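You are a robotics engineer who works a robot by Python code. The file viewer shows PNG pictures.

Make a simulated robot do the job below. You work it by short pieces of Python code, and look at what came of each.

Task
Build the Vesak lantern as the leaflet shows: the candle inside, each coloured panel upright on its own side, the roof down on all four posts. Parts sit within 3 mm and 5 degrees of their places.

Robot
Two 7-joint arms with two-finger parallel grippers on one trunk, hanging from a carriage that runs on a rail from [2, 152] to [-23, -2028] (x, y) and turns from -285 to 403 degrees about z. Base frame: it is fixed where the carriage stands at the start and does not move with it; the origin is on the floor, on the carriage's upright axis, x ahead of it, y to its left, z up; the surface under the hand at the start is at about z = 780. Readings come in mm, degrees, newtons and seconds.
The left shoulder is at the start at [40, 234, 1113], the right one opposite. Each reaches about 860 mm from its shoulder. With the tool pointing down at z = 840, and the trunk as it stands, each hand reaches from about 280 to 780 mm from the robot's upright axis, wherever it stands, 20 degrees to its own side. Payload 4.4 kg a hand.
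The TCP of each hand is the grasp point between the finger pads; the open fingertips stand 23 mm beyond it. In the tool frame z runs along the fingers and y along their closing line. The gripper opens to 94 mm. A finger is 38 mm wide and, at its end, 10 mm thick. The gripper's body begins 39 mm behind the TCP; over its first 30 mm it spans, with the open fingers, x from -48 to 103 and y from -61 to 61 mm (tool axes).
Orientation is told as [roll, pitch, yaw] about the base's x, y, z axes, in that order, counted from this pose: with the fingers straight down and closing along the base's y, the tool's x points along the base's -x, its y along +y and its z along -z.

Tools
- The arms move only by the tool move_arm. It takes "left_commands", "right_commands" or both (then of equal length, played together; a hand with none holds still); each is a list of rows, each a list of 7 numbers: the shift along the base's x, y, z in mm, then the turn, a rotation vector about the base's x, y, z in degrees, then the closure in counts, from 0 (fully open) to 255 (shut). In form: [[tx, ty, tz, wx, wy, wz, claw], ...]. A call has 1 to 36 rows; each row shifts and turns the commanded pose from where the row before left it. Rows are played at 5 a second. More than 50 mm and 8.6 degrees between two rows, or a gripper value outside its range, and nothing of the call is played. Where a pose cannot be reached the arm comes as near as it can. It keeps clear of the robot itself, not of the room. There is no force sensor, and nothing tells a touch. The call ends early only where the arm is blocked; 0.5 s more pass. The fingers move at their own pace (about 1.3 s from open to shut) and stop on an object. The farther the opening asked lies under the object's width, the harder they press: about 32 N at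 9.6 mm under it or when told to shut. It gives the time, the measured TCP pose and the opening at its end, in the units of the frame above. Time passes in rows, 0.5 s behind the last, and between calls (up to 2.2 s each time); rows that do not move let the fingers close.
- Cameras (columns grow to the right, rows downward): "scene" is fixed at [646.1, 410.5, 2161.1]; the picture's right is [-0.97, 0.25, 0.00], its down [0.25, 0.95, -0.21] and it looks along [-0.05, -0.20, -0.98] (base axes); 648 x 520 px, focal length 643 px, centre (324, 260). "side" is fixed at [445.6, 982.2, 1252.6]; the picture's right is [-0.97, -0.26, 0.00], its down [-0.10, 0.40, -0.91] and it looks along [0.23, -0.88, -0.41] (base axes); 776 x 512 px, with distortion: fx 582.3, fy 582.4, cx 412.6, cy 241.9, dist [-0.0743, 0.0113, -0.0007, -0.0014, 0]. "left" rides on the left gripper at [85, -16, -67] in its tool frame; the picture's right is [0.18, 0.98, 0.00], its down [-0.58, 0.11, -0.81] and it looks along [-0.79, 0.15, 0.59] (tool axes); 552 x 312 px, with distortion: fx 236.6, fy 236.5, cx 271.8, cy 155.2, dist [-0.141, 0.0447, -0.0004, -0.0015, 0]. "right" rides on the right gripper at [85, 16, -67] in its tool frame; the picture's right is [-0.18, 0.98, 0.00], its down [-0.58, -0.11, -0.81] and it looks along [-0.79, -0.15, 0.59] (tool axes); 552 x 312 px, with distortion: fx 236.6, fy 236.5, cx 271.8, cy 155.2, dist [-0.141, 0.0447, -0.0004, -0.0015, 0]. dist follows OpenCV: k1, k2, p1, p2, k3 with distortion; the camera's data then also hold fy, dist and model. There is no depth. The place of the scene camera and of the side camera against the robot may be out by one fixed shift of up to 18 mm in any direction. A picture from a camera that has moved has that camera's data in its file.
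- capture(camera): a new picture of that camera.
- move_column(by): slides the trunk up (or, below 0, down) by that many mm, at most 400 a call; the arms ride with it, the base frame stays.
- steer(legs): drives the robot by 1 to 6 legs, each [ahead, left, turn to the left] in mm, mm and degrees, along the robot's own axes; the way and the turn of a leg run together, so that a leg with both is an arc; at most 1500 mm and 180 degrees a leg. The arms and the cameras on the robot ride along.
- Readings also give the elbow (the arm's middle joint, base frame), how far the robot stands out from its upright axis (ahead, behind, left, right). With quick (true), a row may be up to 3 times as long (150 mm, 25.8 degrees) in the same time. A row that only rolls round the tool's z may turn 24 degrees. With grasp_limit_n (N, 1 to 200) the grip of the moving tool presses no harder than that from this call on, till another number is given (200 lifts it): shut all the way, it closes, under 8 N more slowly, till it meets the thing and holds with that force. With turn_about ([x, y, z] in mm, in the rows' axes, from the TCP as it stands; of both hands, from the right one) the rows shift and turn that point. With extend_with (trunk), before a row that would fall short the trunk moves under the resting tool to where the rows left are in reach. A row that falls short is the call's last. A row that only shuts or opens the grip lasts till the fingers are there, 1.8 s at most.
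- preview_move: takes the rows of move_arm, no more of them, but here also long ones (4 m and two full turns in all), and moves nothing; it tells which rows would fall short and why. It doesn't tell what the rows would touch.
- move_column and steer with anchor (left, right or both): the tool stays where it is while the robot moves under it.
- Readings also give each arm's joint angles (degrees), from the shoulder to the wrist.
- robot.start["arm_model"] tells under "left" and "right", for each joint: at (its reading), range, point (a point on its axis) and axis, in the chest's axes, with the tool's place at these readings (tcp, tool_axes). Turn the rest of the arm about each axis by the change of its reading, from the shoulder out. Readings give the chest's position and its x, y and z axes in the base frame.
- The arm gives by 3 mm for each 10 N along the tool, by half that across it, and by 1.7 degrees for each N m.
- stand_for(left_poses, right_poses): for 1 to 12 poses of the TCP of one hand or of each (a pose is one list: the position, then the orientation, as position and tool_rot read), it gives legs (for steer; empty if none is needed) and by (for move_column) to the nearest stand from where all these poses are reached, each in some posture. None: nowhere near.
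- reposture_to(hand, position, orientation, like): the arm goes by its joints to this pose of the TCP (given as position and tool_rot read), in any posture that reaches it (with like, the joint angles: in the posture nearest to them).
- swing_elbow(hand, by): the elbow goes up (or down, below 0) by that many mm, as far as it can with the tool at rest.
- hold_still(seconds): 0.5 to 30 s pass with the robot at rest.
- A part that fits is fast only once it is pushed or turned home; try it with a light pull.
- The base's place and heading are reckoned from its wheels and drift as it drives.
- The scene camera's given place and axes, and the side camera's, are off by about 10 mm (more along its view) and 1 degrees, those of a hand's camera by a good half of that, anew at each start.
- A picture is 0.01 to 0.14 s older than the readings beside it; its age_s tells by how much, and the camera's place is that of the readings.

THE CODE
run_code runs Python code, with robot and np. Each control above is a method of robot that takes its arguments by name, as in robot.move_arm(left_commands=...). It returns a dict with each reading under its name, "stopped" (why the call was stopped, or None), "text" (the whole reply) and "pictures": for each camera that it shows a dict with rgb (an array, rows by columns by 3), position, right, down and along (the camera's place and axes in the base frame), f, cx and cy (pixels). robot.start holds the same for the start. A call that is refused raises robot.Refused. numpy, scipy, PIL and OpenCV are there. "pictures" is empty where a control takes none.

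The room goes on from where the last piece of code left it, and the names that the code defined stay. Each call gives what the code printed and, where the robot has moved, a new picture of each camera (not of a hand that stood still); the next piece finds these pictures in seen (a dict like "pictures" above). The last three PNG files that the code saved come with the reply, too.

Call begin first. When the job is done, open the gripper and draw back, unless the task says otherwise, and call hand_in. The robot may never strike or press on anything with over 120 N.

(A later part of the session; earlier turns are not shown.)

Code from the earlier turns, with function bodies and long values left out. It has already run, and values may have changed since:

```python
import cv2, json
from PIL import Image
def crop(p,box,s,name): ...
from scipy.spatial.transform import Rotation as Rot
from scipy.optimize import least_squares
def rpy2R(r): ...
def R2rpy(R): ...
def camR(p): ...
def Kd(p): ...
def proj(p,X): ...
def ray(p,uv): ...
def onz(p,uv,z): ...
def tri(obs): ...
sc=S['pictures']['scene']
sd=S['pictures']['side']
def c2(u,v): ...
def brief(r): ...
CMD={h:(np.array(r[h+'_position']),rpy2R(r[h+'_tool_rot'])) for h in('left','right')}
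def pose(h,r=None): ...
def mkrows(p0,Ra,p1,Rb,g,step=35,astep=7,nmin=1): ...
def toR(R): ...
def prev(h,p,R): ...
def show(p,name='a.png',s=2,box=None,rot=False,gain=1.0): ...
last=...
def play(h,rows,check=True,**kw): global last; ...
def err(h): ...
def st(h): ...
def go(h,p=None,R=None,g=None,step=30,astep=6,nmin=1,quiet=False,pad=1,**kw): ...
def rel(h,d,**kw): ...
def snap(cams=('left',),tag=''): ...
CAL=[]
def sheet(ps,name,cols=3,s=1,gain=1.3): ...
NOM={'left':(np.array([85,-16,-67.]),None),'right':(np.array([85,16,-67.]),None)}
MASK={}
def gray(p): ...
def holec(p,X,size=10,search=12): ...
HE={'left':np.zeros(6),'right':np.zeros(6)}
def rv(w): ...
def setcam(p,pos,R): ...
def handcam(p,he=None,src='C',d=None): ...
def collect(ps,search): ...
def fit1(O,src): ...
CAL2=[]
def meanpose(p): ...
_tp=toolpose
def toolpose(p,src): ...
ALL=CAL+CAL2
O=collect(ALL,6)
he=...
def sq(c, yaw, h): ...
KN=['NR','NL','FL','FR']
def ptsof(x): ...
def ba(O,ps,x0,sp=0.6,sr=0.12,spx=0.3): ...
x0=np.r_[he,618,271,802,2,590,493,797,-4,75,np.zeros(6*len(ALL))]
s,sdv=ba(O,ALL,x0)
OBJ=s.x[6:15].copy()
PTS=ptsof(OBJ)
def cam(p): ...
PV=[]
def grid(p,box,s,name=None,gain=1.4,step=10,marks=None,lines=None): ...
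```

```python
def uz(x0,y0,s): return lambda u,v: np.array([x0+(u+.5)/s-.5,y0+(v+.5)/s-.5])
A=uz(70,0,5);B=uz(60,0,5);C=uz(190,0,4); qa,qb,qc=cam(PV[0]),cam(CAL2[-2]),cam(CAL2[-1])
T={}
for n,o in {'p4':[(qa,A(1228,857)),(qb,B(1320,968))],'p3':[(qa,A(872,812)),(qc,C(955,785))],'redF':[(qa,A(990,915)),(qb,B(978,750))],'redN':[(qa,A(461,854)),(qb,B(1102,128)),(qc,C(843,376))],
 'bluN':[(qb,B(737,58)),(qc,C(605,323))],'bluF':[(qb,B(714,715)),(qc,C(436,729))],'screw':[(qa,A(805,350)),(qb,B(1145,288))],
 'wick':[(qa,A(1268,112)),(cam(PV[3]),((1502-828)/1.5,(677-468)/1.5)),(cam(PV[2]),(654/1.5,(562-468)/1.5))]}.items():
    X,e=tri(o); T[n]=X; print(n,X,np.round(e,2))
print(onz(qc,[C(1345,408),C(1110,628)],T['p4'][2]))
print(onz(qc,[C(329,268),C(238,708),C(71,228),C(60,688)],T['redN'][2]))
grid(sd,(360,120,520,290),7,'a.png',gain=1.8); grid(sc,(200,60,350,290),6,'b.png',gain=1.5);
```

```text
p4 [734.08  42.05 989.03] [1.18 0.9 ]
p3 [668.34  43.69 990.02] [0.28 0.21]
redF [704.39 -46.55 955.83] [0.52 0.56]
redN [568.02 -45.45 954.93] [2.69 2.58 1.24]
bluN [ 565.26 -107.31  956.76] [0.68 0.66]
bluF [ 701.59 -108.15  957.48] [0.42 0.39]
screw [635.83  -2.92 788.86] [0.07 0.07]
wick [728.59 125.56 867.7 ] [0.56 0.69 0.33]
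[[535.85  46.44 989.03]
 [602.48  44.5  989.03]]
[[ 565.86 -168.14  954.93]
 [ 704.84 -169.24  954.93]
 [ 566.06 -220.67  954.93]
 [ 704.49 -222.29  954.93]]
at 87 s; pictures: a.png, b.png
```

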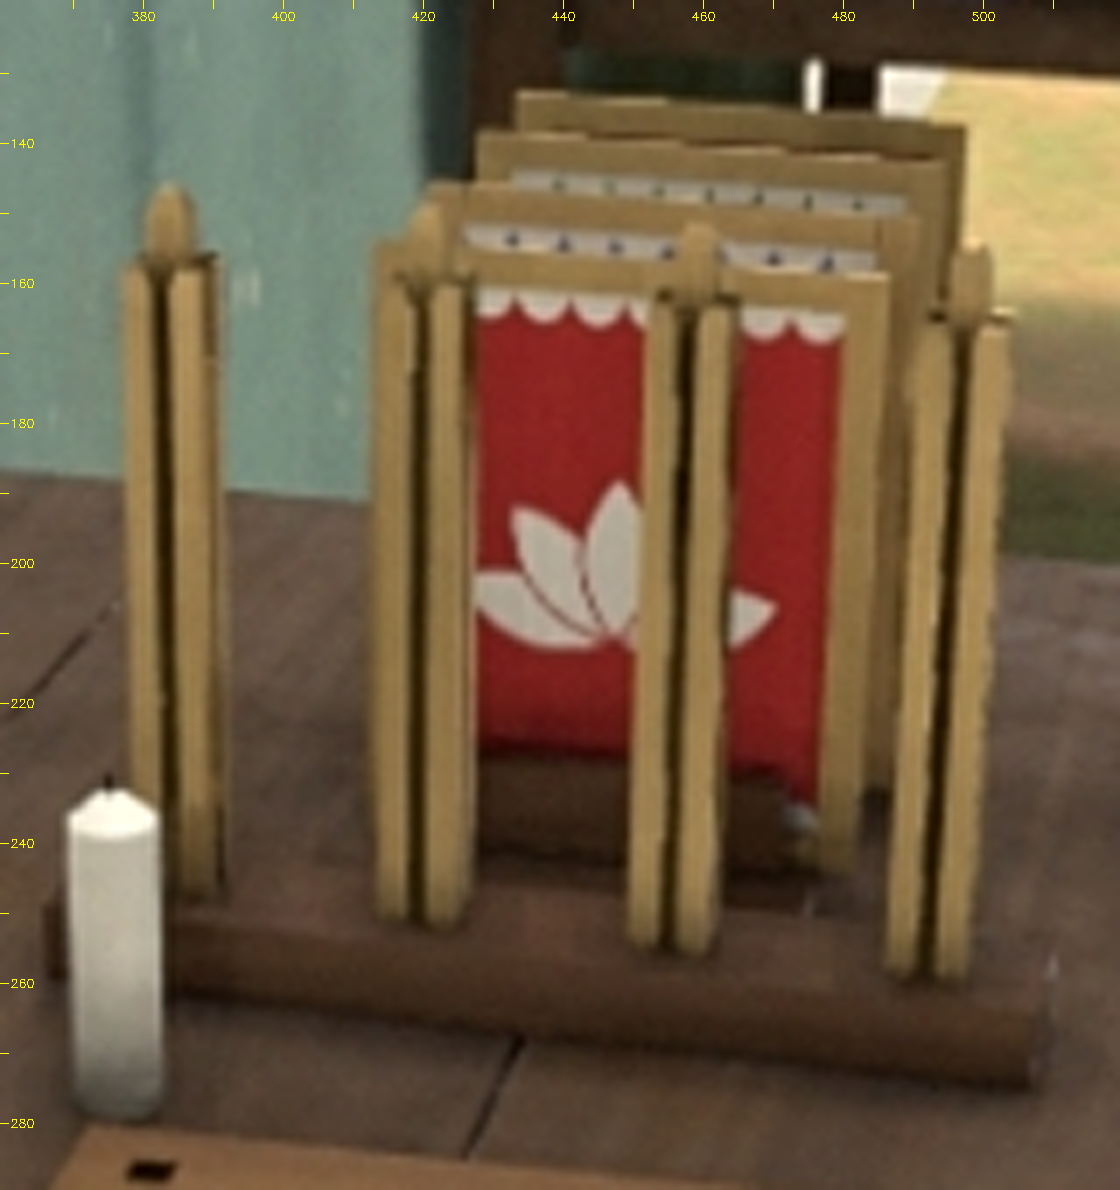

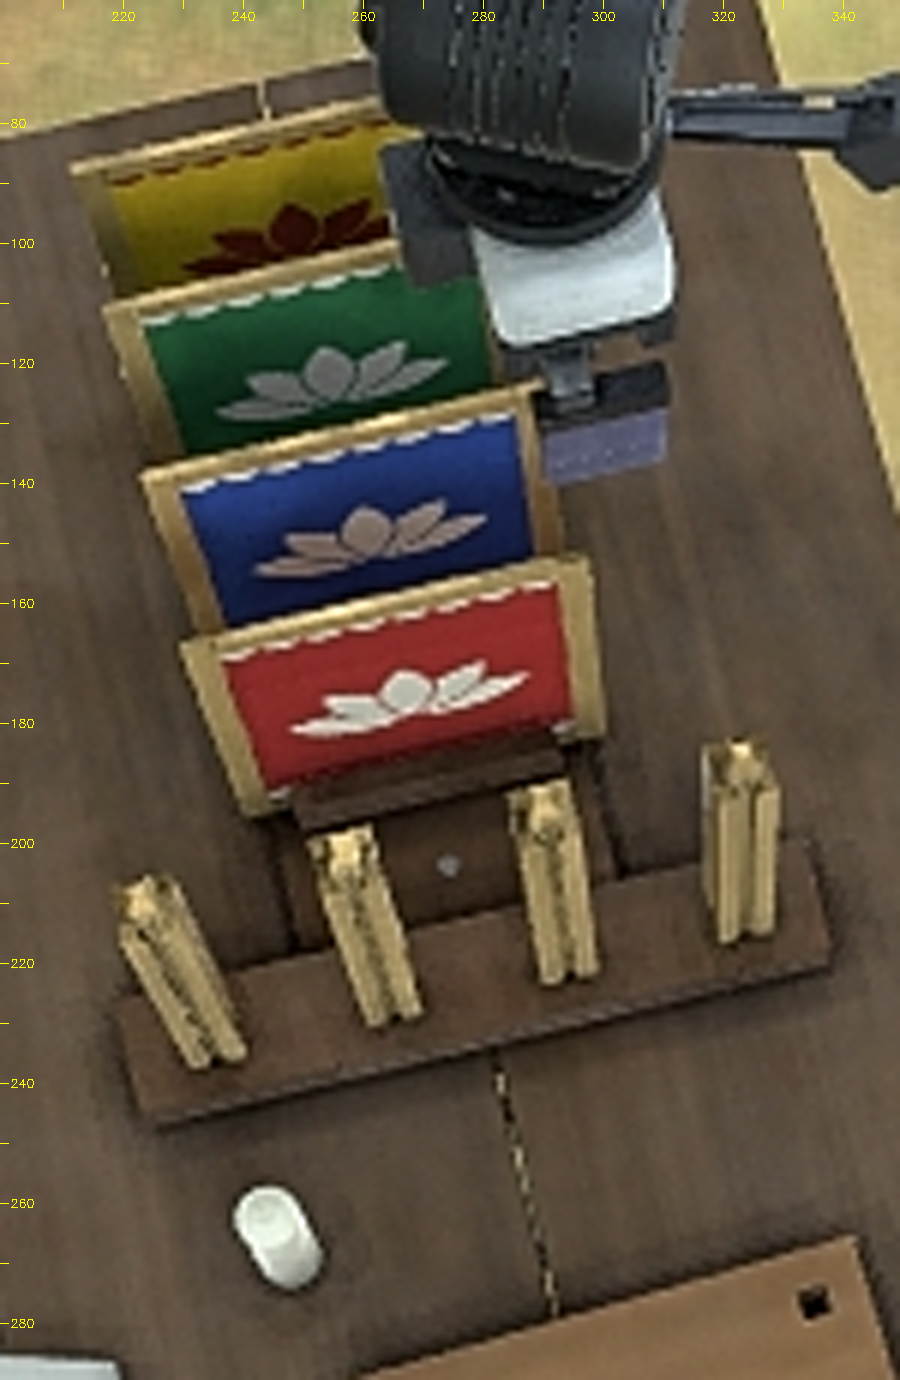

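```python
T['p1']=np.array([535.85,46.44,989.3]);T['p2']=np.array([602.48,44.5,989.3])
FIX={}
D_=uz(360,120,7);E_=uz(200,60,6)
man={'side':{'p4':D_(171,186),'p3':D_(427,205),'p2':D_(699,226),'p1':D_(971,246),'wick':D_(108,775),'redF':D_(375,244),'redN':D_(889,274),'bluF':D_(425,184),'bluN':D_(920,213)},
     'scene':{'screw':E_(448,864),'redF':E_(181,645),'redN':E_(591,560),'bluF':E_(141,473),'bluN':E_(545,382),'p4':E_(138,898),'p3':E_(342,848),'p2':E_(540,803),'p1':E_(742,758)}}
sc['cam']='scene'; sd['cam']='side'
for p in(sd,sc):
    c=p['cam']; U,_,Vt=np.linalg.svd(camR(p)); Rn=U@Vt
    X=[T[k] for k in man[c]]; uv=[man[c][k] for k in man[c]]; w=[1.]*len(X)
    def fitc(X,uv,w):
        f=lambda x: np.r_[((proj(setcam(p,p['position']+x[:3],rv(x[3:])@Rn),X)-np.array(uv))*np.array(w)[:,None]/0.5).ravel(),x[:3]/18,x[3:]/1.2]
        s_=least_squares(f,np.zeros(6),loss='soft_l1',f_scale=2); return s_.x,f(s_.x)[:-6].reshape(-1,2)*.5/np.array(w)[:,None]
    x,e=fitc(X,uv,w); q=setcam(p,p['position']+x[:3],rv(x[3:])@Rn)
    for k,P in PTS.items():
        u=holec(q,P,search=7)
        if u is not None: X.append(P); uv.append(u); w.append(2.)
        else: print('miss',k)
    x,e=fitc(X,uv,w); print(c,x); print(e.T)
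    FIX[c]=(p['position']+x[:3],rv(x[3:])@Rn)
def rect(p,o,ex,ey,ra,rb,s=5,gain=1.5,step=10):
    q=cam(p); a=np.arange(ra[0],ra[1],1/s); b=np.arange(rb[1],rb[0],-1/s)
    AA,BB=np.meshgrid(a,b); X=np.array(o,float)+AA.reshape(-1,1)*np.array(ex,float)+BB.reshape(-1,1)*np.array(ey,float)
    uv=proj(q,X).astype(np.float32).reshape(*AA.shape,2)
    c=cv2.remap(np.clip(p['rgb']*gain,0,255).astype(np.uint8),uv[...,0],uv[...,1],cv2.INTER_CUBIC)
    for v in np.arange(np.ceil(ra[0]/step)*step,ra[1],step):
        u=int(round((v-ra[0])*s)); cv2.line(c,(u,0),(u,8),(255,255,0),1); cv2.line(c,(u,c.shape[0]-8),(u,c.shape[0]),(255,255,0),1); cv2.putText(c,'%d'%v,(u-12,20),0,0.38,(255,255,0),1)
    for v in np.arange(np.ceil(rb[0]/step)*step,rb[1],step):
        u=int(round((rb[1]-v)*s)); cv2.line(c,(0,u),(8,u),(255,255,0),1); cv2.putText(c,'%d'%v,(10,u+4),0,0.38,(255,255,0),1)
    return c
def save(c,n): Image.fromarray(c).save(n)
save(np.hstack([rect(p,[0,54,0],[1,0,0],[0,0,1],(645,695),(790,1000),s=6) for p in(PV[0],PV[1],PV[2],PV[4],sd)]),'a.png')
```

```text
side [ 6.39  4.41 -9.04 -0.43 -0.07 -1.02]
[[ 0.1   0.42 -0.22  0.62 -0.42 -0.16 -1.11  1.52 -0.01 -0.01 -0.07 -0.33  0.16  0.11  0.02 -0.    0.02]
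 [ 0.77  0.08  0.1   0.19 -0.14 -0.83  0.39 -0.99 -0.23  0.07 -0.01  0.03  0.08 -0.1  -0.13  0.1   0.06]]
scene [-5.59 -3.11 10.9   1.01  0.25 -0.1 ]
[[-0.09 -0.18 -1.58  0.77 -0.16 -0.08 -0.29  0.37  0.66  0.23 -0.08 -0.17  0.17 -0.01 -0.1   0.02 -0.01]
 [-0.18  0.69 -0.8   0.24 -0.09 -0.52  0.13 -0.19 -0.11 -0.   -0.16  0.23  0.16  0.05 -0.08 -0.11  0.14]]
at 87 s; pictures: a.png
```

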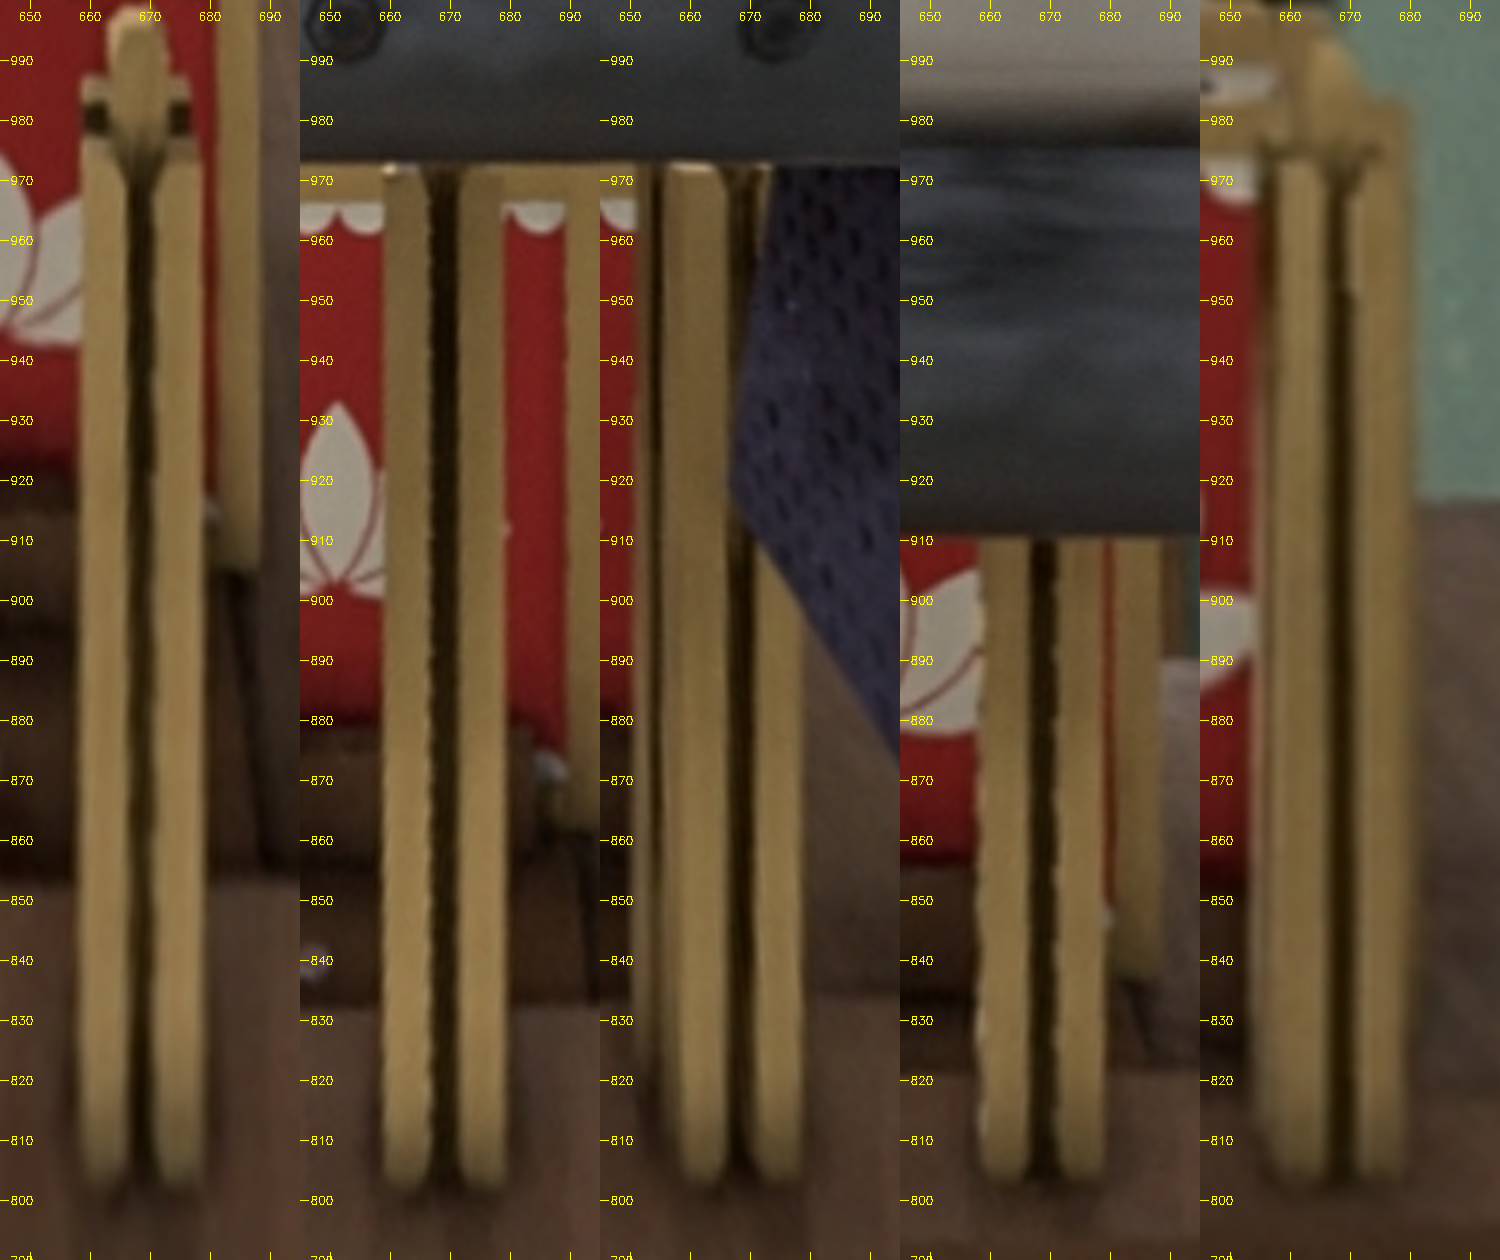

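```python
from scipy.ndimage import map_coordinates
def gimg(p):
    if 'g' not in p: p['g']=cv2.GaussianBlur(np.sqrt(gray(p)+4),(0,0),0.6)
    return p['g']
def okmask(p,uv,mask=None):
    H,W=p['rgb'].shape[:2]
    ok=(uv[:,0]>2)&(uv[:,0]<W-3)&(uv[:,1]>2)&(uv[:,1]<H-3)
    m=mask if mask is not None else p.get('mask',MASK.get(p['cam']))
    if m is not None:
        i=np.clip(np.round(uv).astype(int),0,[W-1,H-1]); ok&=m[i[:,1],i[:,0]]>0
    return ok
def find_edges(p,q,P,Tn,Bn,sg,w,thr=0.12):
    # P points, Tn tangents, Bn 3D direction towards the bright side, sg: 1 signed, 0 unsigned
    uv=proj(q,P); t=proj(q,P+Tn*0.5)-uv; t/=np.linalg.norm(t,axis=1)[:,None]+1e-12
    n=np.c_[-t[:,1],t[:,0]]; b=proj(q,P+Bn*0.5)-uv; n*=np.where((n*b).sum(1)<0,-1,1)[:,None]
    ok=okmask(p,uv)&okmask(p,uv+n*w)&okmask(p,uv-n*w)&((P-q['position'])@q['along']>20)
    o=np.arange(-w-0.5,w+0.51,0.25); g=gimg(p); prof=0
    for k in(-1.5,0,1.5):
        xy=uv[:,None,:]+n[:,None,:]*o[None,:,None]+t[:,None,:]*k
        prof=prof+map_coordinates(g,[xy[...,1],xy[...,0]],order=3,mode='nearest')/3
    d=(prof[:,4:]-prof[:,:-4]); oo=o[2:-2]
    d=np.where(sg[:,None]==0,np.abs(d),d)
    i=d.argmax(1); ok&=(i>0)&(i<d.shape[1]-1); i=np.clip(i,1,d.shape[1]-2); r_=np.arange(len(i))
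    a,b_,c=d[r_,i-1],d[r_,i],d[r_,i+1]; off=oo[i]+0.25*0.5*(a-c)/np.minimum(a-2*b_+c,-1e-9)
    ok&=b_>thr
    return ok,uv+n*off[:,None],n
def fit_edges(views,model,x0,sig,ws=(3,2,1.5,1.5),verbose=True,thr=0.12,camf=None):
    # model(x,p,campos,sel)->(P,T,B,sg); sel fixes the visibility
    x=np.array(x0,float); x0=x.copy(); sig=np.array(sig,float); camf=camf or (lambda p,x:cam(p))
    for w in ws:
        data=[]; xs=x.copy()
        for p in views:
            q=camf(p,x); P,Tn,Bn,sg=model(x,p,q['position'],xs)
            if len(P)==0: continue
            ok,uv,n=find_edges(p,q,P,Tn,Bn,sg,w,thr)
            if ok.sum(): data.append((p,q['position'],ok,uv[ok],n[ok]))
        def f(x,sep=False):
            rs=[((proj(camf(p,x),model(x,p,c,xs)[0][ok])-uv)*n).sum(1) for p,c,ok,uv,n in data]
            return rs if sep else np.r_[np.concatenate(rs)/0.5,(x-x0)/sig]
        s_=least_squares(f,x,loss='cauchy',f_scale=1.0,x_scale=sig); x=s_.x
    sd_=np.sqrt(np.diag(np.linalg.inv(s_.jac.T@s_.jac+1e-9*np.eye(len(x)))))
    if verbose: print('fit',x,'+-',sd_,[(d[0].get('id'),len(r),round(float(np.median(np.abs(r))),2),round(float(np.median(r)),2)) for d,r in zip(data,f(x,True))])
    return x
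def segs2pts(segs,ds=5):
    P=[];Tn=[];Bn=[];sg=[]
    for a,b,bn,s_,n in segs:
        a=np.array(a,float);b=np.array(b,float); t=np.linspace(0,1,n)[:,None]
        P.append(a+(b-a)*t); Tn.append(np.tile((b-a)/np.linalg.norm(b-a),(n,1))); Bn.append(np.tile(np.array(bn,float),(n,1))); sg.append(np.full(n,s_))
    if not P: return np.zeros((0,3)),np.zeros((0,3)),np.zeros((0,3)),np.zeros(0)
    return np.vstack(P),np.vstack(Tn),np.vstack(Bn),np.concatenate(sg)
# post frame: origin at the lower shoulder, z up the post
def post_local(cl,z0=14,z1=160,hw=10,gw=2.5,n=24):
    segs=[]; N=[np.array(v,float) for v in[(1,0,0),(0,1,0),(-1,0,0),(0,-1,0)]]; Z=np.array([0,0,1.])
    vis=[cl@v>hw for v in N]; ch=np.r_[cl[:2],0]
    for k in range(4):
        nn=N[k]; t=N[(k+1)%4]
        if vis[k] and (ch@nn-hw)/np.linalg.norm(ch)>0.45:
            for s_ in(-1,1): segs.append((nn*hw+t*gw*s_+Z*z0,nn*hw+t*gw*s_+Z*z1,t*s_,1,n))
        if vis[k]!=vis[(k+1)%4]:
            c=(nn+t)*hw; u=ch/np.linalg.norm(ch); side=c-u*(c@u); side/=np.linalg.norm(side)
            segs.append((c+Z*z0,c+Z*z1,-side,0,n))
    return segs2pts(segs)
def xform(o,R,L):
    return L[0]@R.T+o,L[1]@R.T,L[2]@R.T,L[3]
def postpose(x): return np.array([x[0],x[1],802.]),rv([x[2],x[3],0])@rv([0,0,x[4]])
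def post_model(x,p,c,xs):
    o,R=postpose(xs); L=post_local(R.T@(c-o)); return xform(*postpose(x),L)
def post_wire(o,R):
    Ls=[]
    for a,b in[(1,1),(1,-1),(-1,1),(-1,-1)]:
        Ls.append(np.array([[a*10,b*10,z] for z in np.linspace(0,170,8)]))
    for z in(0,170): Ls.append(np.array([[10,10,z],[10,-10,z],[-10,-10,z],[-10,10,z],[10,10,z]]))
    for z in(-18,188): Ls.append(np.array([[2.3,2.3,z],[2.3,-2.3,z],[-2.3,-2.3,z],[-2.3,2.3,z],[2.3,2.3,z]]))
    return [L@R.T+o for L in Ls]
POST={}
for k in('p1','p2','p3','p4'):
    POST[k]=fit_edges(PV+[CAL2[-1],CAL2[-2],CAL2[4],CAL2[5],sd],post_model,[T[k][0],T[k][1],0,0,-1.2],[3,3,1,1,3])
W=sum([post_wire(*postpose(POST[k])) for k in POST],[])
grid(PV[0],(70,0,350,210),4,'a.png',lines=[proj(cam(PV[0]),L) for L in W]);
grid(CAL2[-1],(350,0,550,210),4,'b.png',lines=[proj(cam(CAL2[-1]),L) for L in W]);
```

```text
fit [536.78  45.44  -0.07  -0.04  -1.51] +- [0.15 0.25 0.15 0.09 0.3 ] [(31, 96, 0.21, 0.2), (32, 138, 0.23, 0.23), (33, 76, 0.25, -0.08), (34, 46, 0.75, -0.29), (35, 1, 0.03, 0.03), (30, 86, 0.77, 0.74), (29, 45, 0.4, -0.2), (None, 95, 0.22, 0.03)]
fit [602.74  44.53  -0.15  -0.04  -0.16] +- [0.08 0.1  0.07 0.05 0.28] [(31, 73, 0.27, 0.27), (32, 30, 0.18, 0.18), (33, 92, 0.36, 0.36), (34, 55, 0.62, -0.14), (35, 50, 0.36, 0.27), (30, 80, 0.5, -0.12), (29, 86, 0.36, 0.16), (21, 66, 0.24, 0.16), (22, 87, 0.29, 0.29), (None, 85, 0.24, 0.21)]
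fit [668.39  43.58  -0.     0.04  -2.03] +- [0.08 0.12 0.06 0.05 0.27] [(31, 95, 0.18, 0.14), (32, 96, 0.24, 0.23), (33, 65, 0.16, 0.13), (34, 28, 0.54, 0.48), (35, 57, 0.29, 0.26), (30, 42, 0.43, -0.11), (29, 120, 0.14, 0.12), (21, 125, 0.22, 0.21), (22, 109, 0.29, 0.21), (None, 89, 0.28, 0.25)]
fit [734.53  42.42  -0.09  -0.05  -2.5 ] +- [0.11 0.16 0.09 0.06 0.44] [(31, 86, 0.1, 0.1), (32, 86, 0.32, 0.3), (33, 49, 0.25, 0.25), (34, 1, 0.27, -0.27), (35, 46, 0.25, 0.25), (29, 129, 0.14, -0.01), (21, 9, 0.11, 0.11), (22, 15, 0.31, 0.1), (None, 93, 0.26, -0.08)]
at 87 s; pictures: a.png, b.png
```

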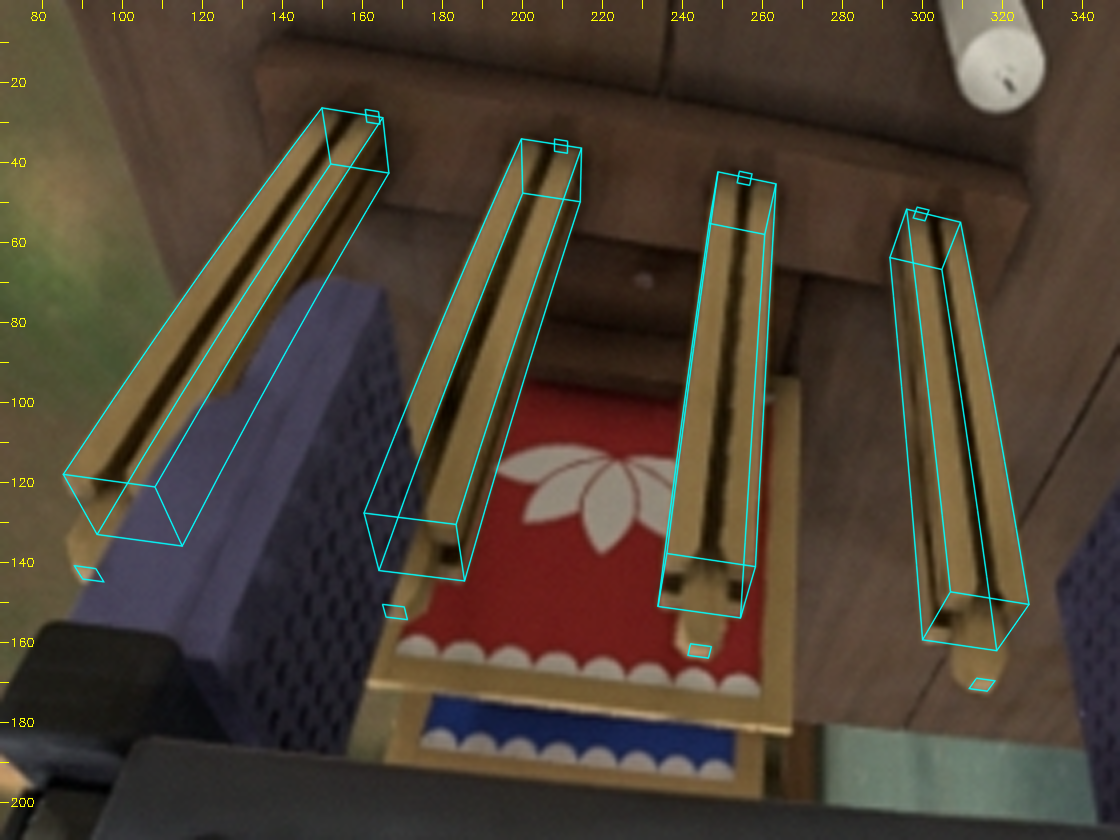

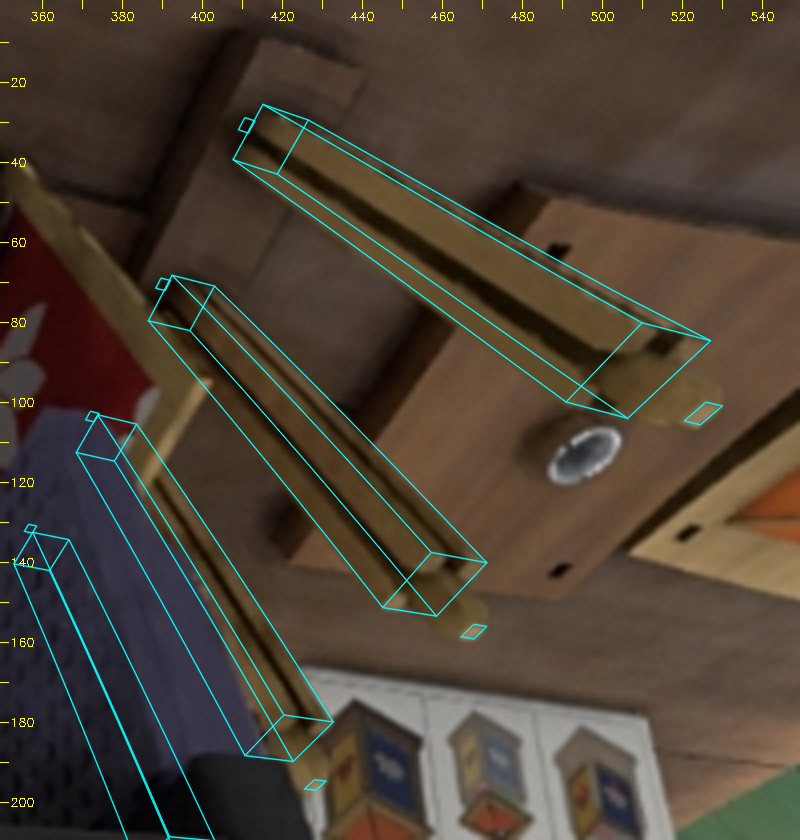

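```python
def grip(h,g,n=1,**kw):
    play(h,[[0,0,0,0,0,0,g]]*n,check=False,**kw); print('gap',last[h+'_finger_gap'])
def meas(h='left'):
    p=snap(h); return p,toolpose(p,'M')
def dpose(a,b): return np.r_[a[0]-b[0],Rot.from_matrix(a[1]@b[1].T).as_rotvec(degrees=True)]
BIAS={'left':np.array([1.5,1.2,-0.5,0,0.1,0]),'right':np.zeros(6)}
def goto(h,p,R,**kw):
    b=BIAS[h]; go(h,np.array(p,float)-b[:3],rv(-b[3:])@toR(R),quiet=True,**kw)
def fine(h,p,R,n=2,tol=0.6,**kw):
    p=np.array(p,float); R=toR(R); goto(h,p,R,**kw)
    for i in range(n+1):
        pic,m=meas(h); e=dpose(m,(p,R))
        BIAS[h]=0.3*BIAS[h]+0.7*dpose(m,CMD[h])
        if i==n or (np.abs(e[:3]).max()<tol and np.abs(e[3:]).max()<0.3): break
        goto(h,p,R)
    print('at',m[0].round(1),R2rpy(m[1]).round(2),'off',e.round(2),'n',i,'J',np.round(last[h+'_joint angles']).astype(int),'gap',last[h+'_finger_gap']); return pic
def toolcam(p):
    h=p['cam']; return setcam(p,NOM[h][0]+HE[h][:3],rv(HE[h][3:])@NOM[h][1])
def fingerwire(gap):
    return [np.array([[-19,s_*gap/2,-20],[-19,s_*gap/2,0],[-19,s_*gap/2,23],[19,s_*gap/2,23],[19,s_*gap/2,0],[19,s_*gap/2,-20]]) for s_ in(-1,1)]
grip('left',255); p=snap(); pclosed=p
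a=grid(p,(180,40,360,220),4,lines=[proj(toolcam(p),L) for L in fingerwire(0)],gain=2.2)
grip('left',120); p=snap()
b=grid(p,(180,40,360,220),4,lines=[proj(toolcam(p),L) for L in fingerwire(last['left_finger_gap'])],gain=2.2)
save(np.hstack([a,b]),'a.png')
RP=rpy2R([0,12,-0.9])
p=fine('left',[734.5,42.5,1040],RP)
grid(p,(150,0,400,220),4,'b.png',lines=[proj(cam(p),L) for L in W]);
```

```text
gap 0.0
gap 50.1
at [ 735.    42.4 1040.5] [ 0.12 12.13 -1.04] off [ 0.5  -0.07  0.53  0.12  0.13 -0.17] n 0 J [  80   45  -74   62   88 -103   46] gap 50.1
at 93 s; pictures: scene, left, side, a.png, b.png
```

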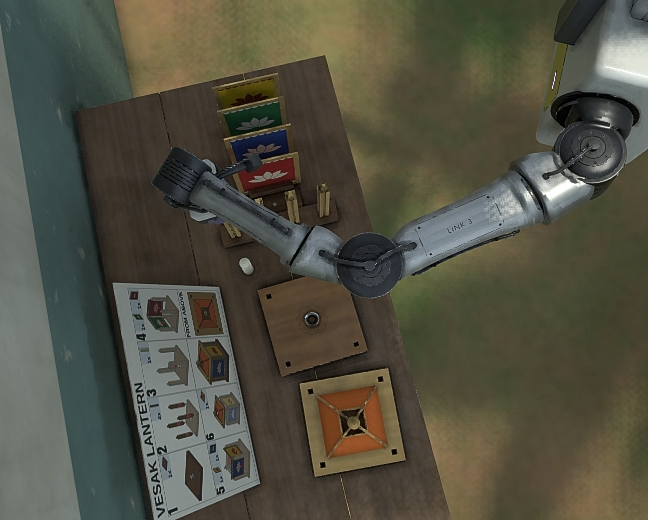

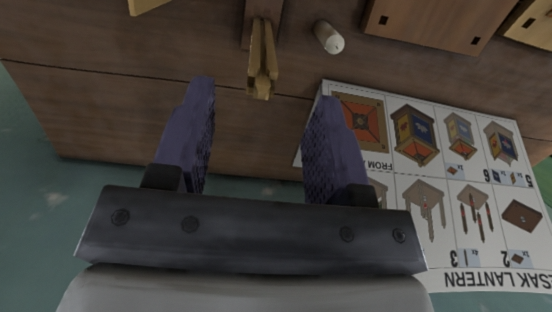

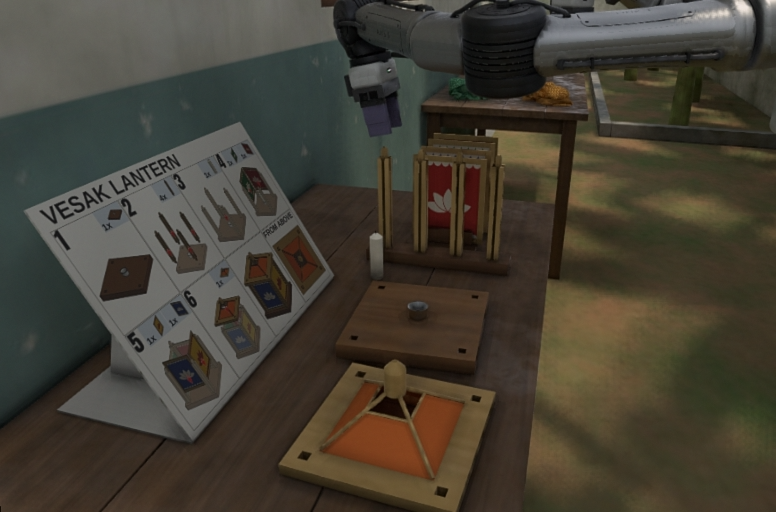

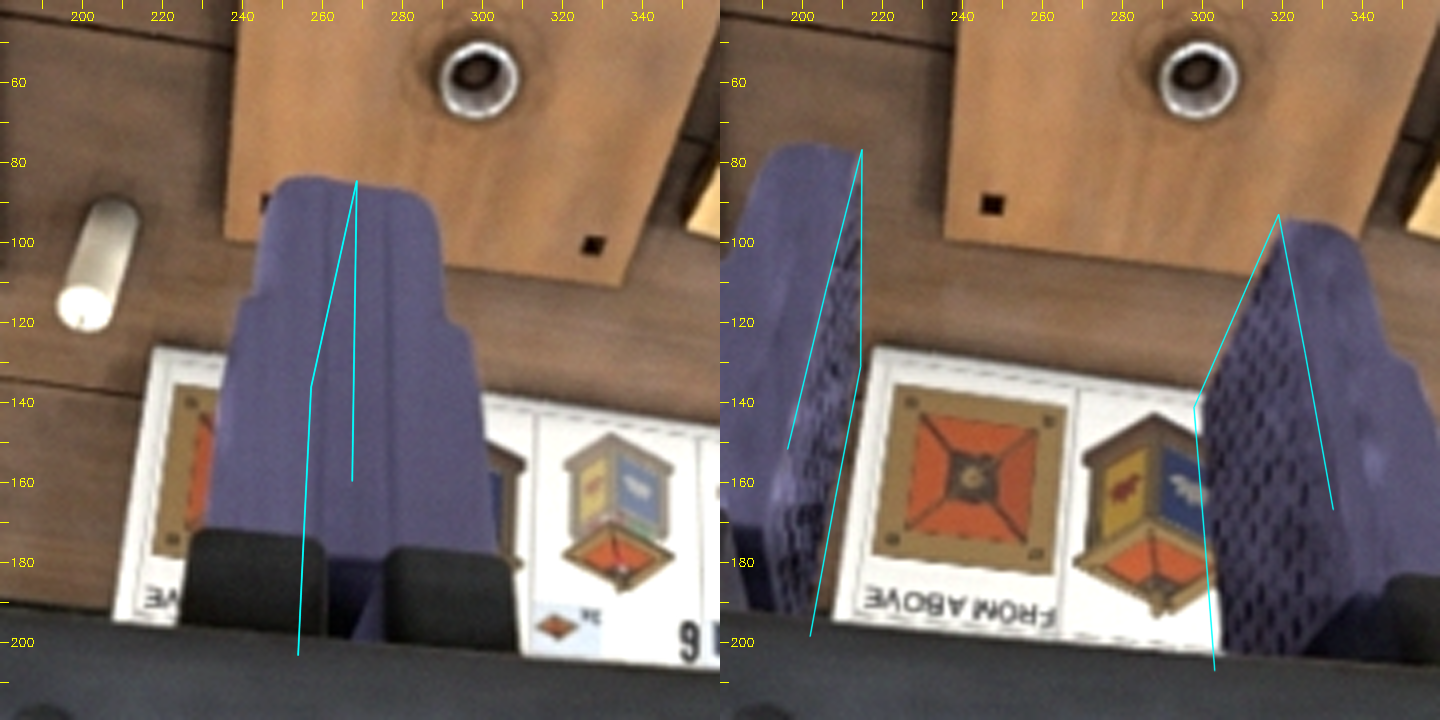

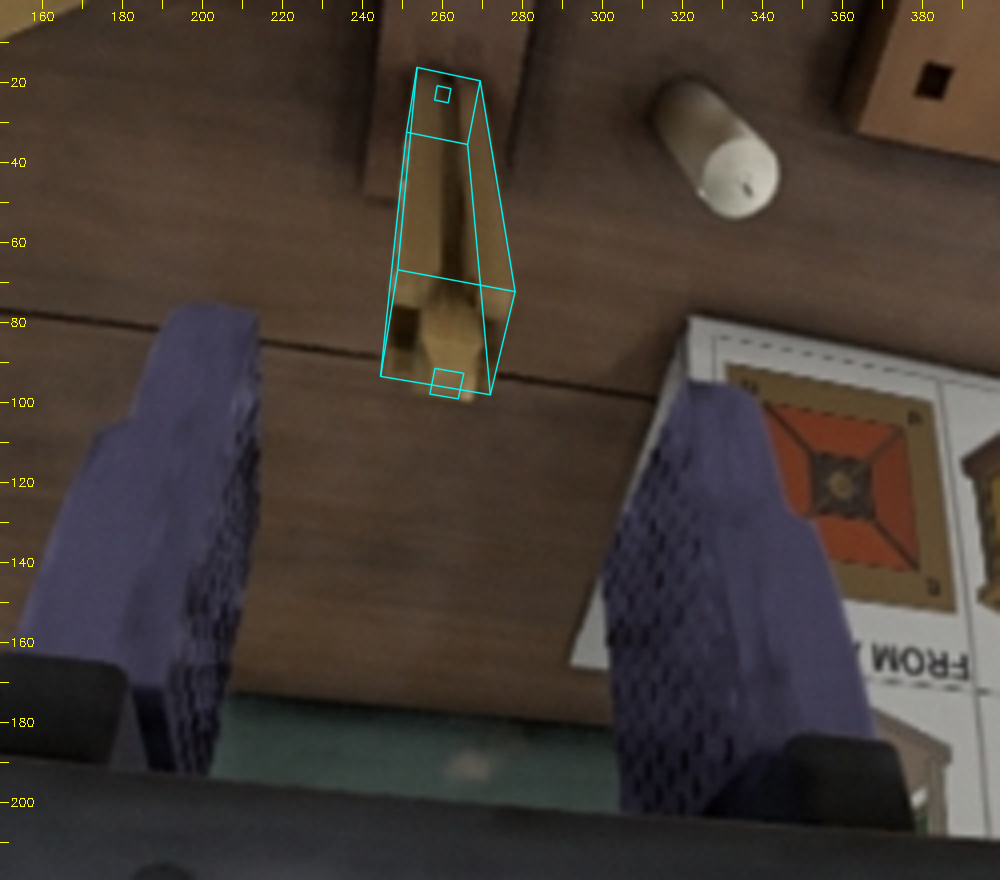

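```python
p=fine('left',[734.5,42.8,960],RP,step=15)
q=snap('side')
def post_tool_model(x,p,c,xs):
    o,R=postpose(xs); L=post_local(R.T@(c-o),z0=14,z1=130); return xform(*postpose(x),L)
x=fit_edges([p,q],post_tool_model,POST['p4'],[2,2,.3,.3,1])
a=grid(p,(180,0,360,220),4,lines=[proj(cam(p),L) for L in W],gain=2)
b=grid(q,(320,70,500,290),4,lines=[proj(cam(q),L) for L in W],gain=2)
save(np.hstack([a,b]),'a.png')
```

```text
at [734.6  42.7 959.4] [ 0.14 12.16 -0.54] off [ 0.08 -0.09 -0.56  0.14  0.16  0.33] n 2 J [ 75  44 -77  59  88 -95  44] gap 50.1
fit [734.17  42.82  -0.    -0.05  -1.71] +- [0.24 0.12 0.07 0.16 0.3 ] [(41, 96, 0.14, 0.1), (42, 90, 0.14, 0.09)]
at 95 s; pictures: scene, left, side, a.png
```

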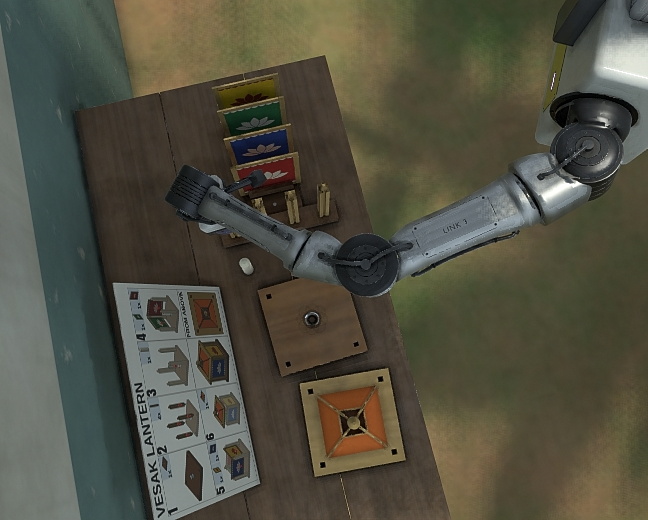

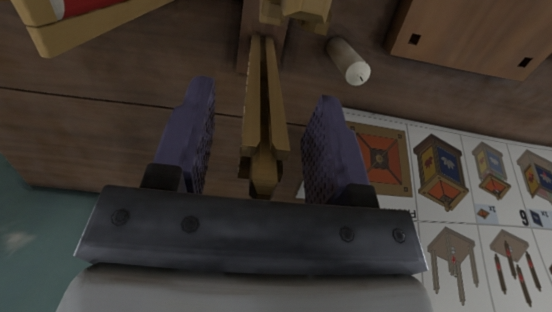

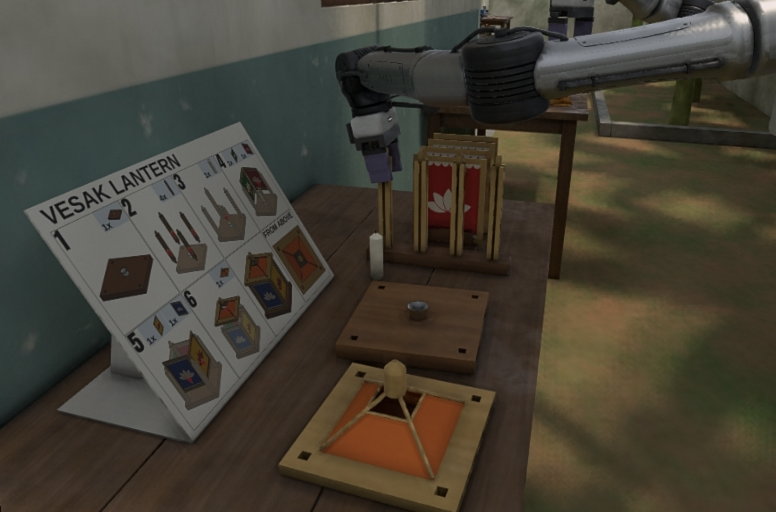

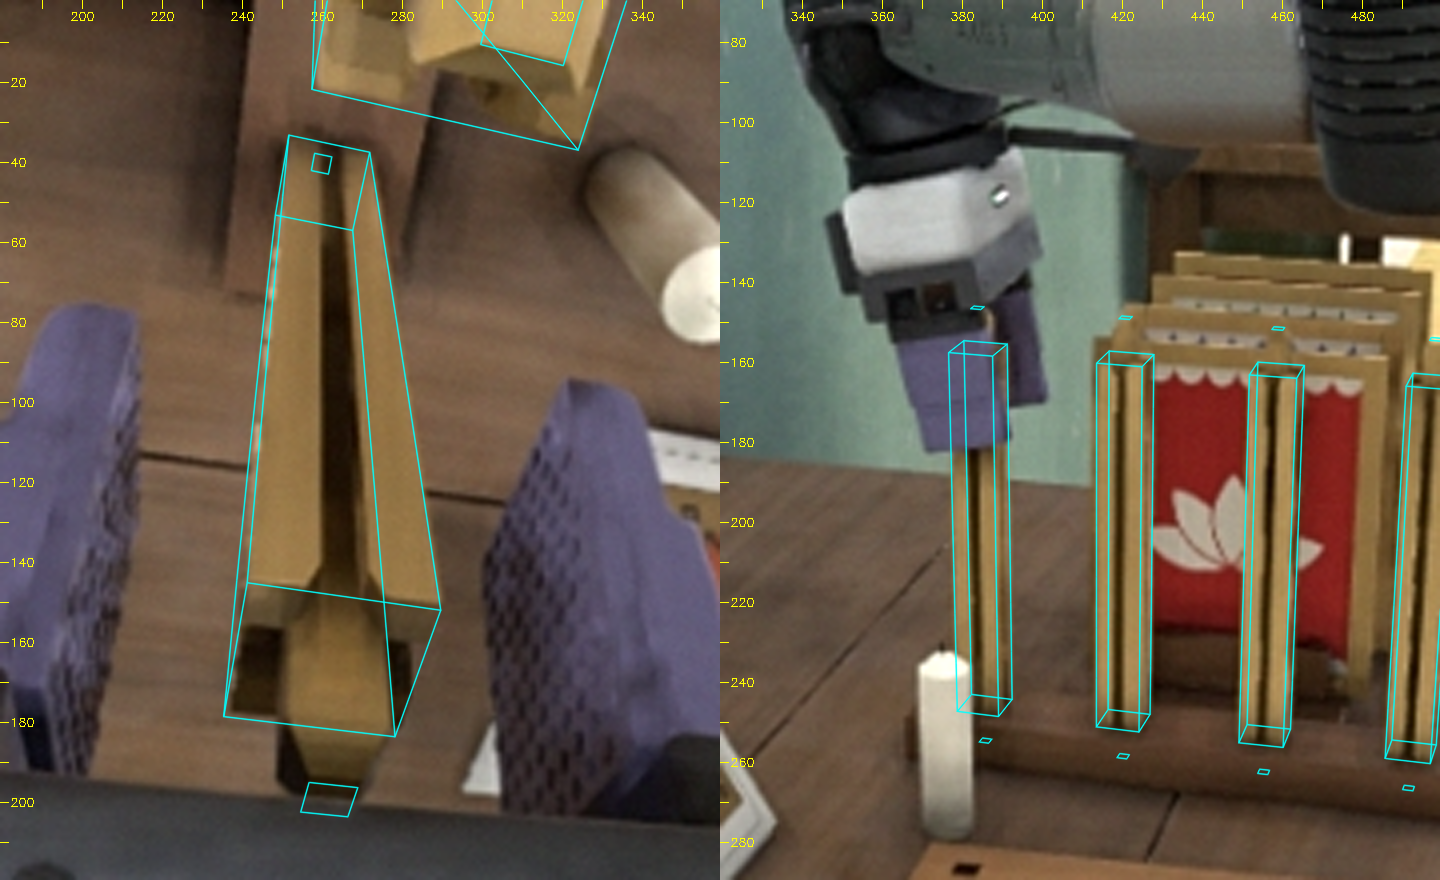

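```python
grip('left',190); grip('left',255,2)
pg,mg=meas(); print(mg[0],R2rpy(mg[1]))
rel('left',[0,0,10],step=5); p1=snap(); q1=snap('side')
rel('left',[0,0,30],step=10); p=snap(); q=snap('side')
def inhand(m,o,R): return m[1].T@(o-m[0]), m[1].T@R
def fromhand(m,h): return m[0]+m[1]@h[0], m[1]@h[1]
H=inhand(mg,*postpose(x)); print(H[0])
Wp=post_wire(*fromhand(toolpose(p,'M'),H))
a=grid(p,(180,0,360,220),4,lines=[proj(cam(p),L) for L in Wp],gain=2)
b=grid(q,(320,70,500,290),4,lines=[proj(cam(q),L) for L in Wp],gain=2)
save(np.hstack([a,b]),'a.png')
```

```text
gap 24.2
gap 19.6
[735.04  42.59 960.22] [ 0.03 11.72 -0.63]
left cmd [732.4  40.9 970.4] [-0.2 11.6 -0.8] err [ 1.6  1.2 -0.4  0.1  0.1  0.2] gap 19.5 J [ 75  44 -76  60  87 -96  45] elb [ 515  252 1149] cz 1214.9
left cmd [ 732.4   40.9 1000.4] [-0.2 11.6 -0.8] err [ 0.7  1.2  0.7  0.2 -0.   0.3] gap 19.5 J [ 78  45 -75  62  88 -99  46] elb [ 519  255 1158] cz 1215.0
[-31.27   0.12 155.1 ]
at 99 s; pictures: scene, left, side, a.png
```

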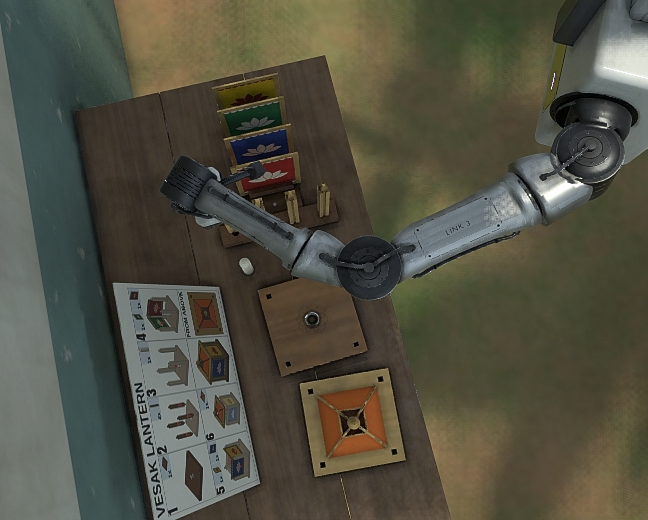

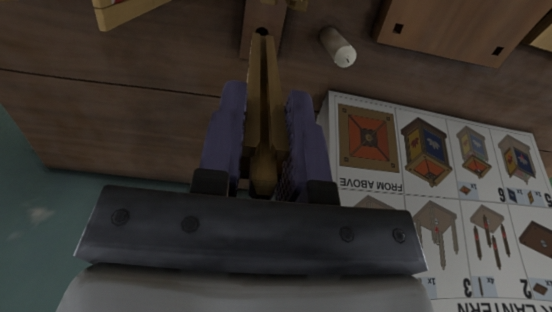

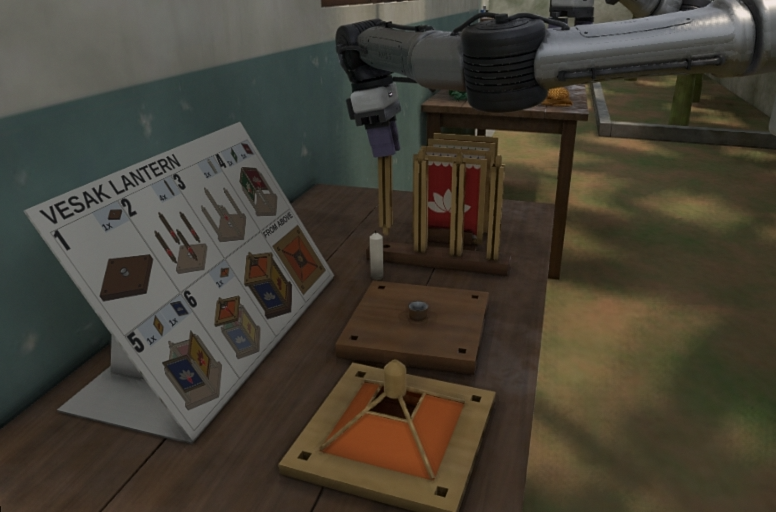

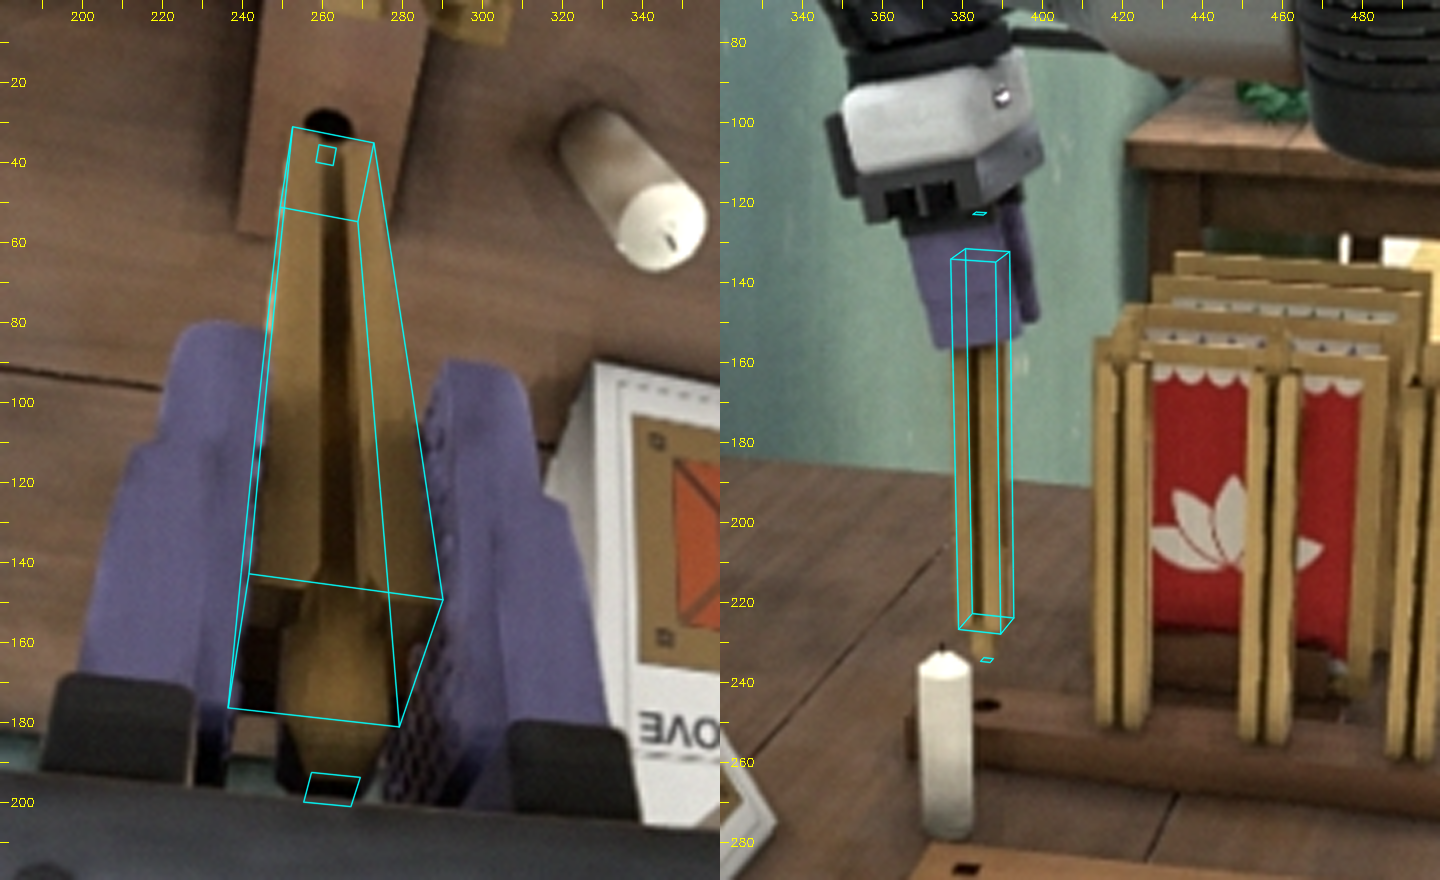

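```python
BASE=np.array([OBJ[0],OBJ[1],OBJ[3]]); BZ=802.0
def basepose(b): return np.array([b[0],b[1],BZ]),rv([0,0,b[2]])
def hole(k,b=None): 
    b=BASE if b is None else b
    return dict(zip(KN,sq([b[0],b[1],BZ],b[2],75)))[k]
def base_local(hw=95,hh=5,holes=KN,outline=True):
    segs=[]; N=[np.array(v,float) for v in[(1,0,0),(0,1,0),(-1,0,0),(0,-1,0)]]
    Hs=dict(zip(KN,sq([0,0,0],0,75)))
    for k in range(4):
        n=N[k];t=N[(k+1)%4]
        if outline: segs.append((n*hw-t*88,n*hw+t*88,-n,1,24))
        for h in holes: segs.append((Hs[h]+n*hh-t*2.2,Hs[h]+n*hh+t*2.2,n,1,3))
    return segs2pts(segs)
x=fit_edges(CAL+CAL2[:10],lambda x,p,c,xs: xform(np.array([x[0],x[1],x[5]]),rv([0,0,x[2]]),base_local(x[3],x[4])),[*BASE,95,5,802],[2,2,1,5,2,2],ws=(5,3,2,1.5))
BHW,BHH=x[3],x[4]
def handfor(o,R,H): # tool pose that puts the held thing at (o,R)
    Rt=R@H[1].T; return o-Rt@H[0],Rt
rel('left',[0,0,70])
tp,tR=handfor(hole('FL')+[0,0,110],rv([0,0,BASE[2]]),H)
goto('left',[690,60,tp[2]],tR); goto('left',tp,tR)
tp,tR=handfor(hole('FL')+[0,0,26],rv([0,0,BASE[2]]),H)
p=fine('left',tp,tR,step=15); q=snap('side')
def wires_base(b):
    o,R=basepose(b); Ls=[np.array([[a*BHW,c*BHW,0] for a,c in zip(np.linspace(a0,a1,10),np.linspace(c0,c1,10))]) for a0,c0,a1,c1 in[(1,1,1,-1),(1,-1,-1,-1),(-1,-1,-1,1),(-1,1,1,1)]]
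    for h in sq([0,0,0],0,75): Ls.append(h+BHH*np.array([[1,1,0],[1,-1,0],[-1,-1,0],[-1,1,0],[1,1,0]]))
    return [L@R.T+o for L in Ls]
Wp=post_wire(*fromhand(toolpose(p,'M'),H))+wires_base(BASE)
a=grid(p,(100,0,360,220),4,lines=[proj(cam(p),L) for L in Wp],gain=2)
b=grid(q,(320,160,420,380),4,lines=[proj(cam(q),L) for L in Wp],gain=2)
save(np.hstack([a,b]),'a.png')
```

```text
fit [619.56 270.92   1.78  94.9    4.94 801.9 ] +- [0.02 0.02 0.01 0.02 0.03 0.03] [(5, 144, 0.09, -0.03), (6, 100, 0.14, -0.08), (7, 93, 0.13, 0.02), (8, 108, 0.12, -0.07), (9, 120, 0.11, 0.05), (10, 110, 0.2, 0.14), (11, 128, 0.08, -0.05), (12, 73, 0.22, -0.18), (13, 119, 0.11, 0.08), (14, 111, 0.14, 0.07), (15, 110, 0.08, 0.01), (16, 118, 0.13, -0.0), (17, 86, 0.15, 0.15), (18, 135, 0.11, 0.06), (19, 130, 0.1, 0.02), (20, 119, 0.12, -0.05), (21, 121, 0.14, -0.05), (22, 116, 0.23, 0.02), (23, 127, 0.15, -0.08), (24, 144, 0.14, 0.09), (25, 109, 0.16, 0.07), (26, 142, 0.14, 0.08)]
left cmd [ 732.4   40.9 1070.4] [-0.2 11.6 -0.8] err [ 0.6  1.6 -0.4  0.2  0.1  0.2] gap 19.5 J [  83   45  -73   63   89 -106   48] elb [ 516  253 1191] cz 1214.9
at [692.5 348.3 986.5] [ 0.04 11.9   2.75] off [-0.69  0.22  0.24 -0.    0.13 -0.12] n 2 J [ 66  78 -72  72  92 -94  26] gap 19.5
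at 107 s; pictures: scene, left, side, a.png
```

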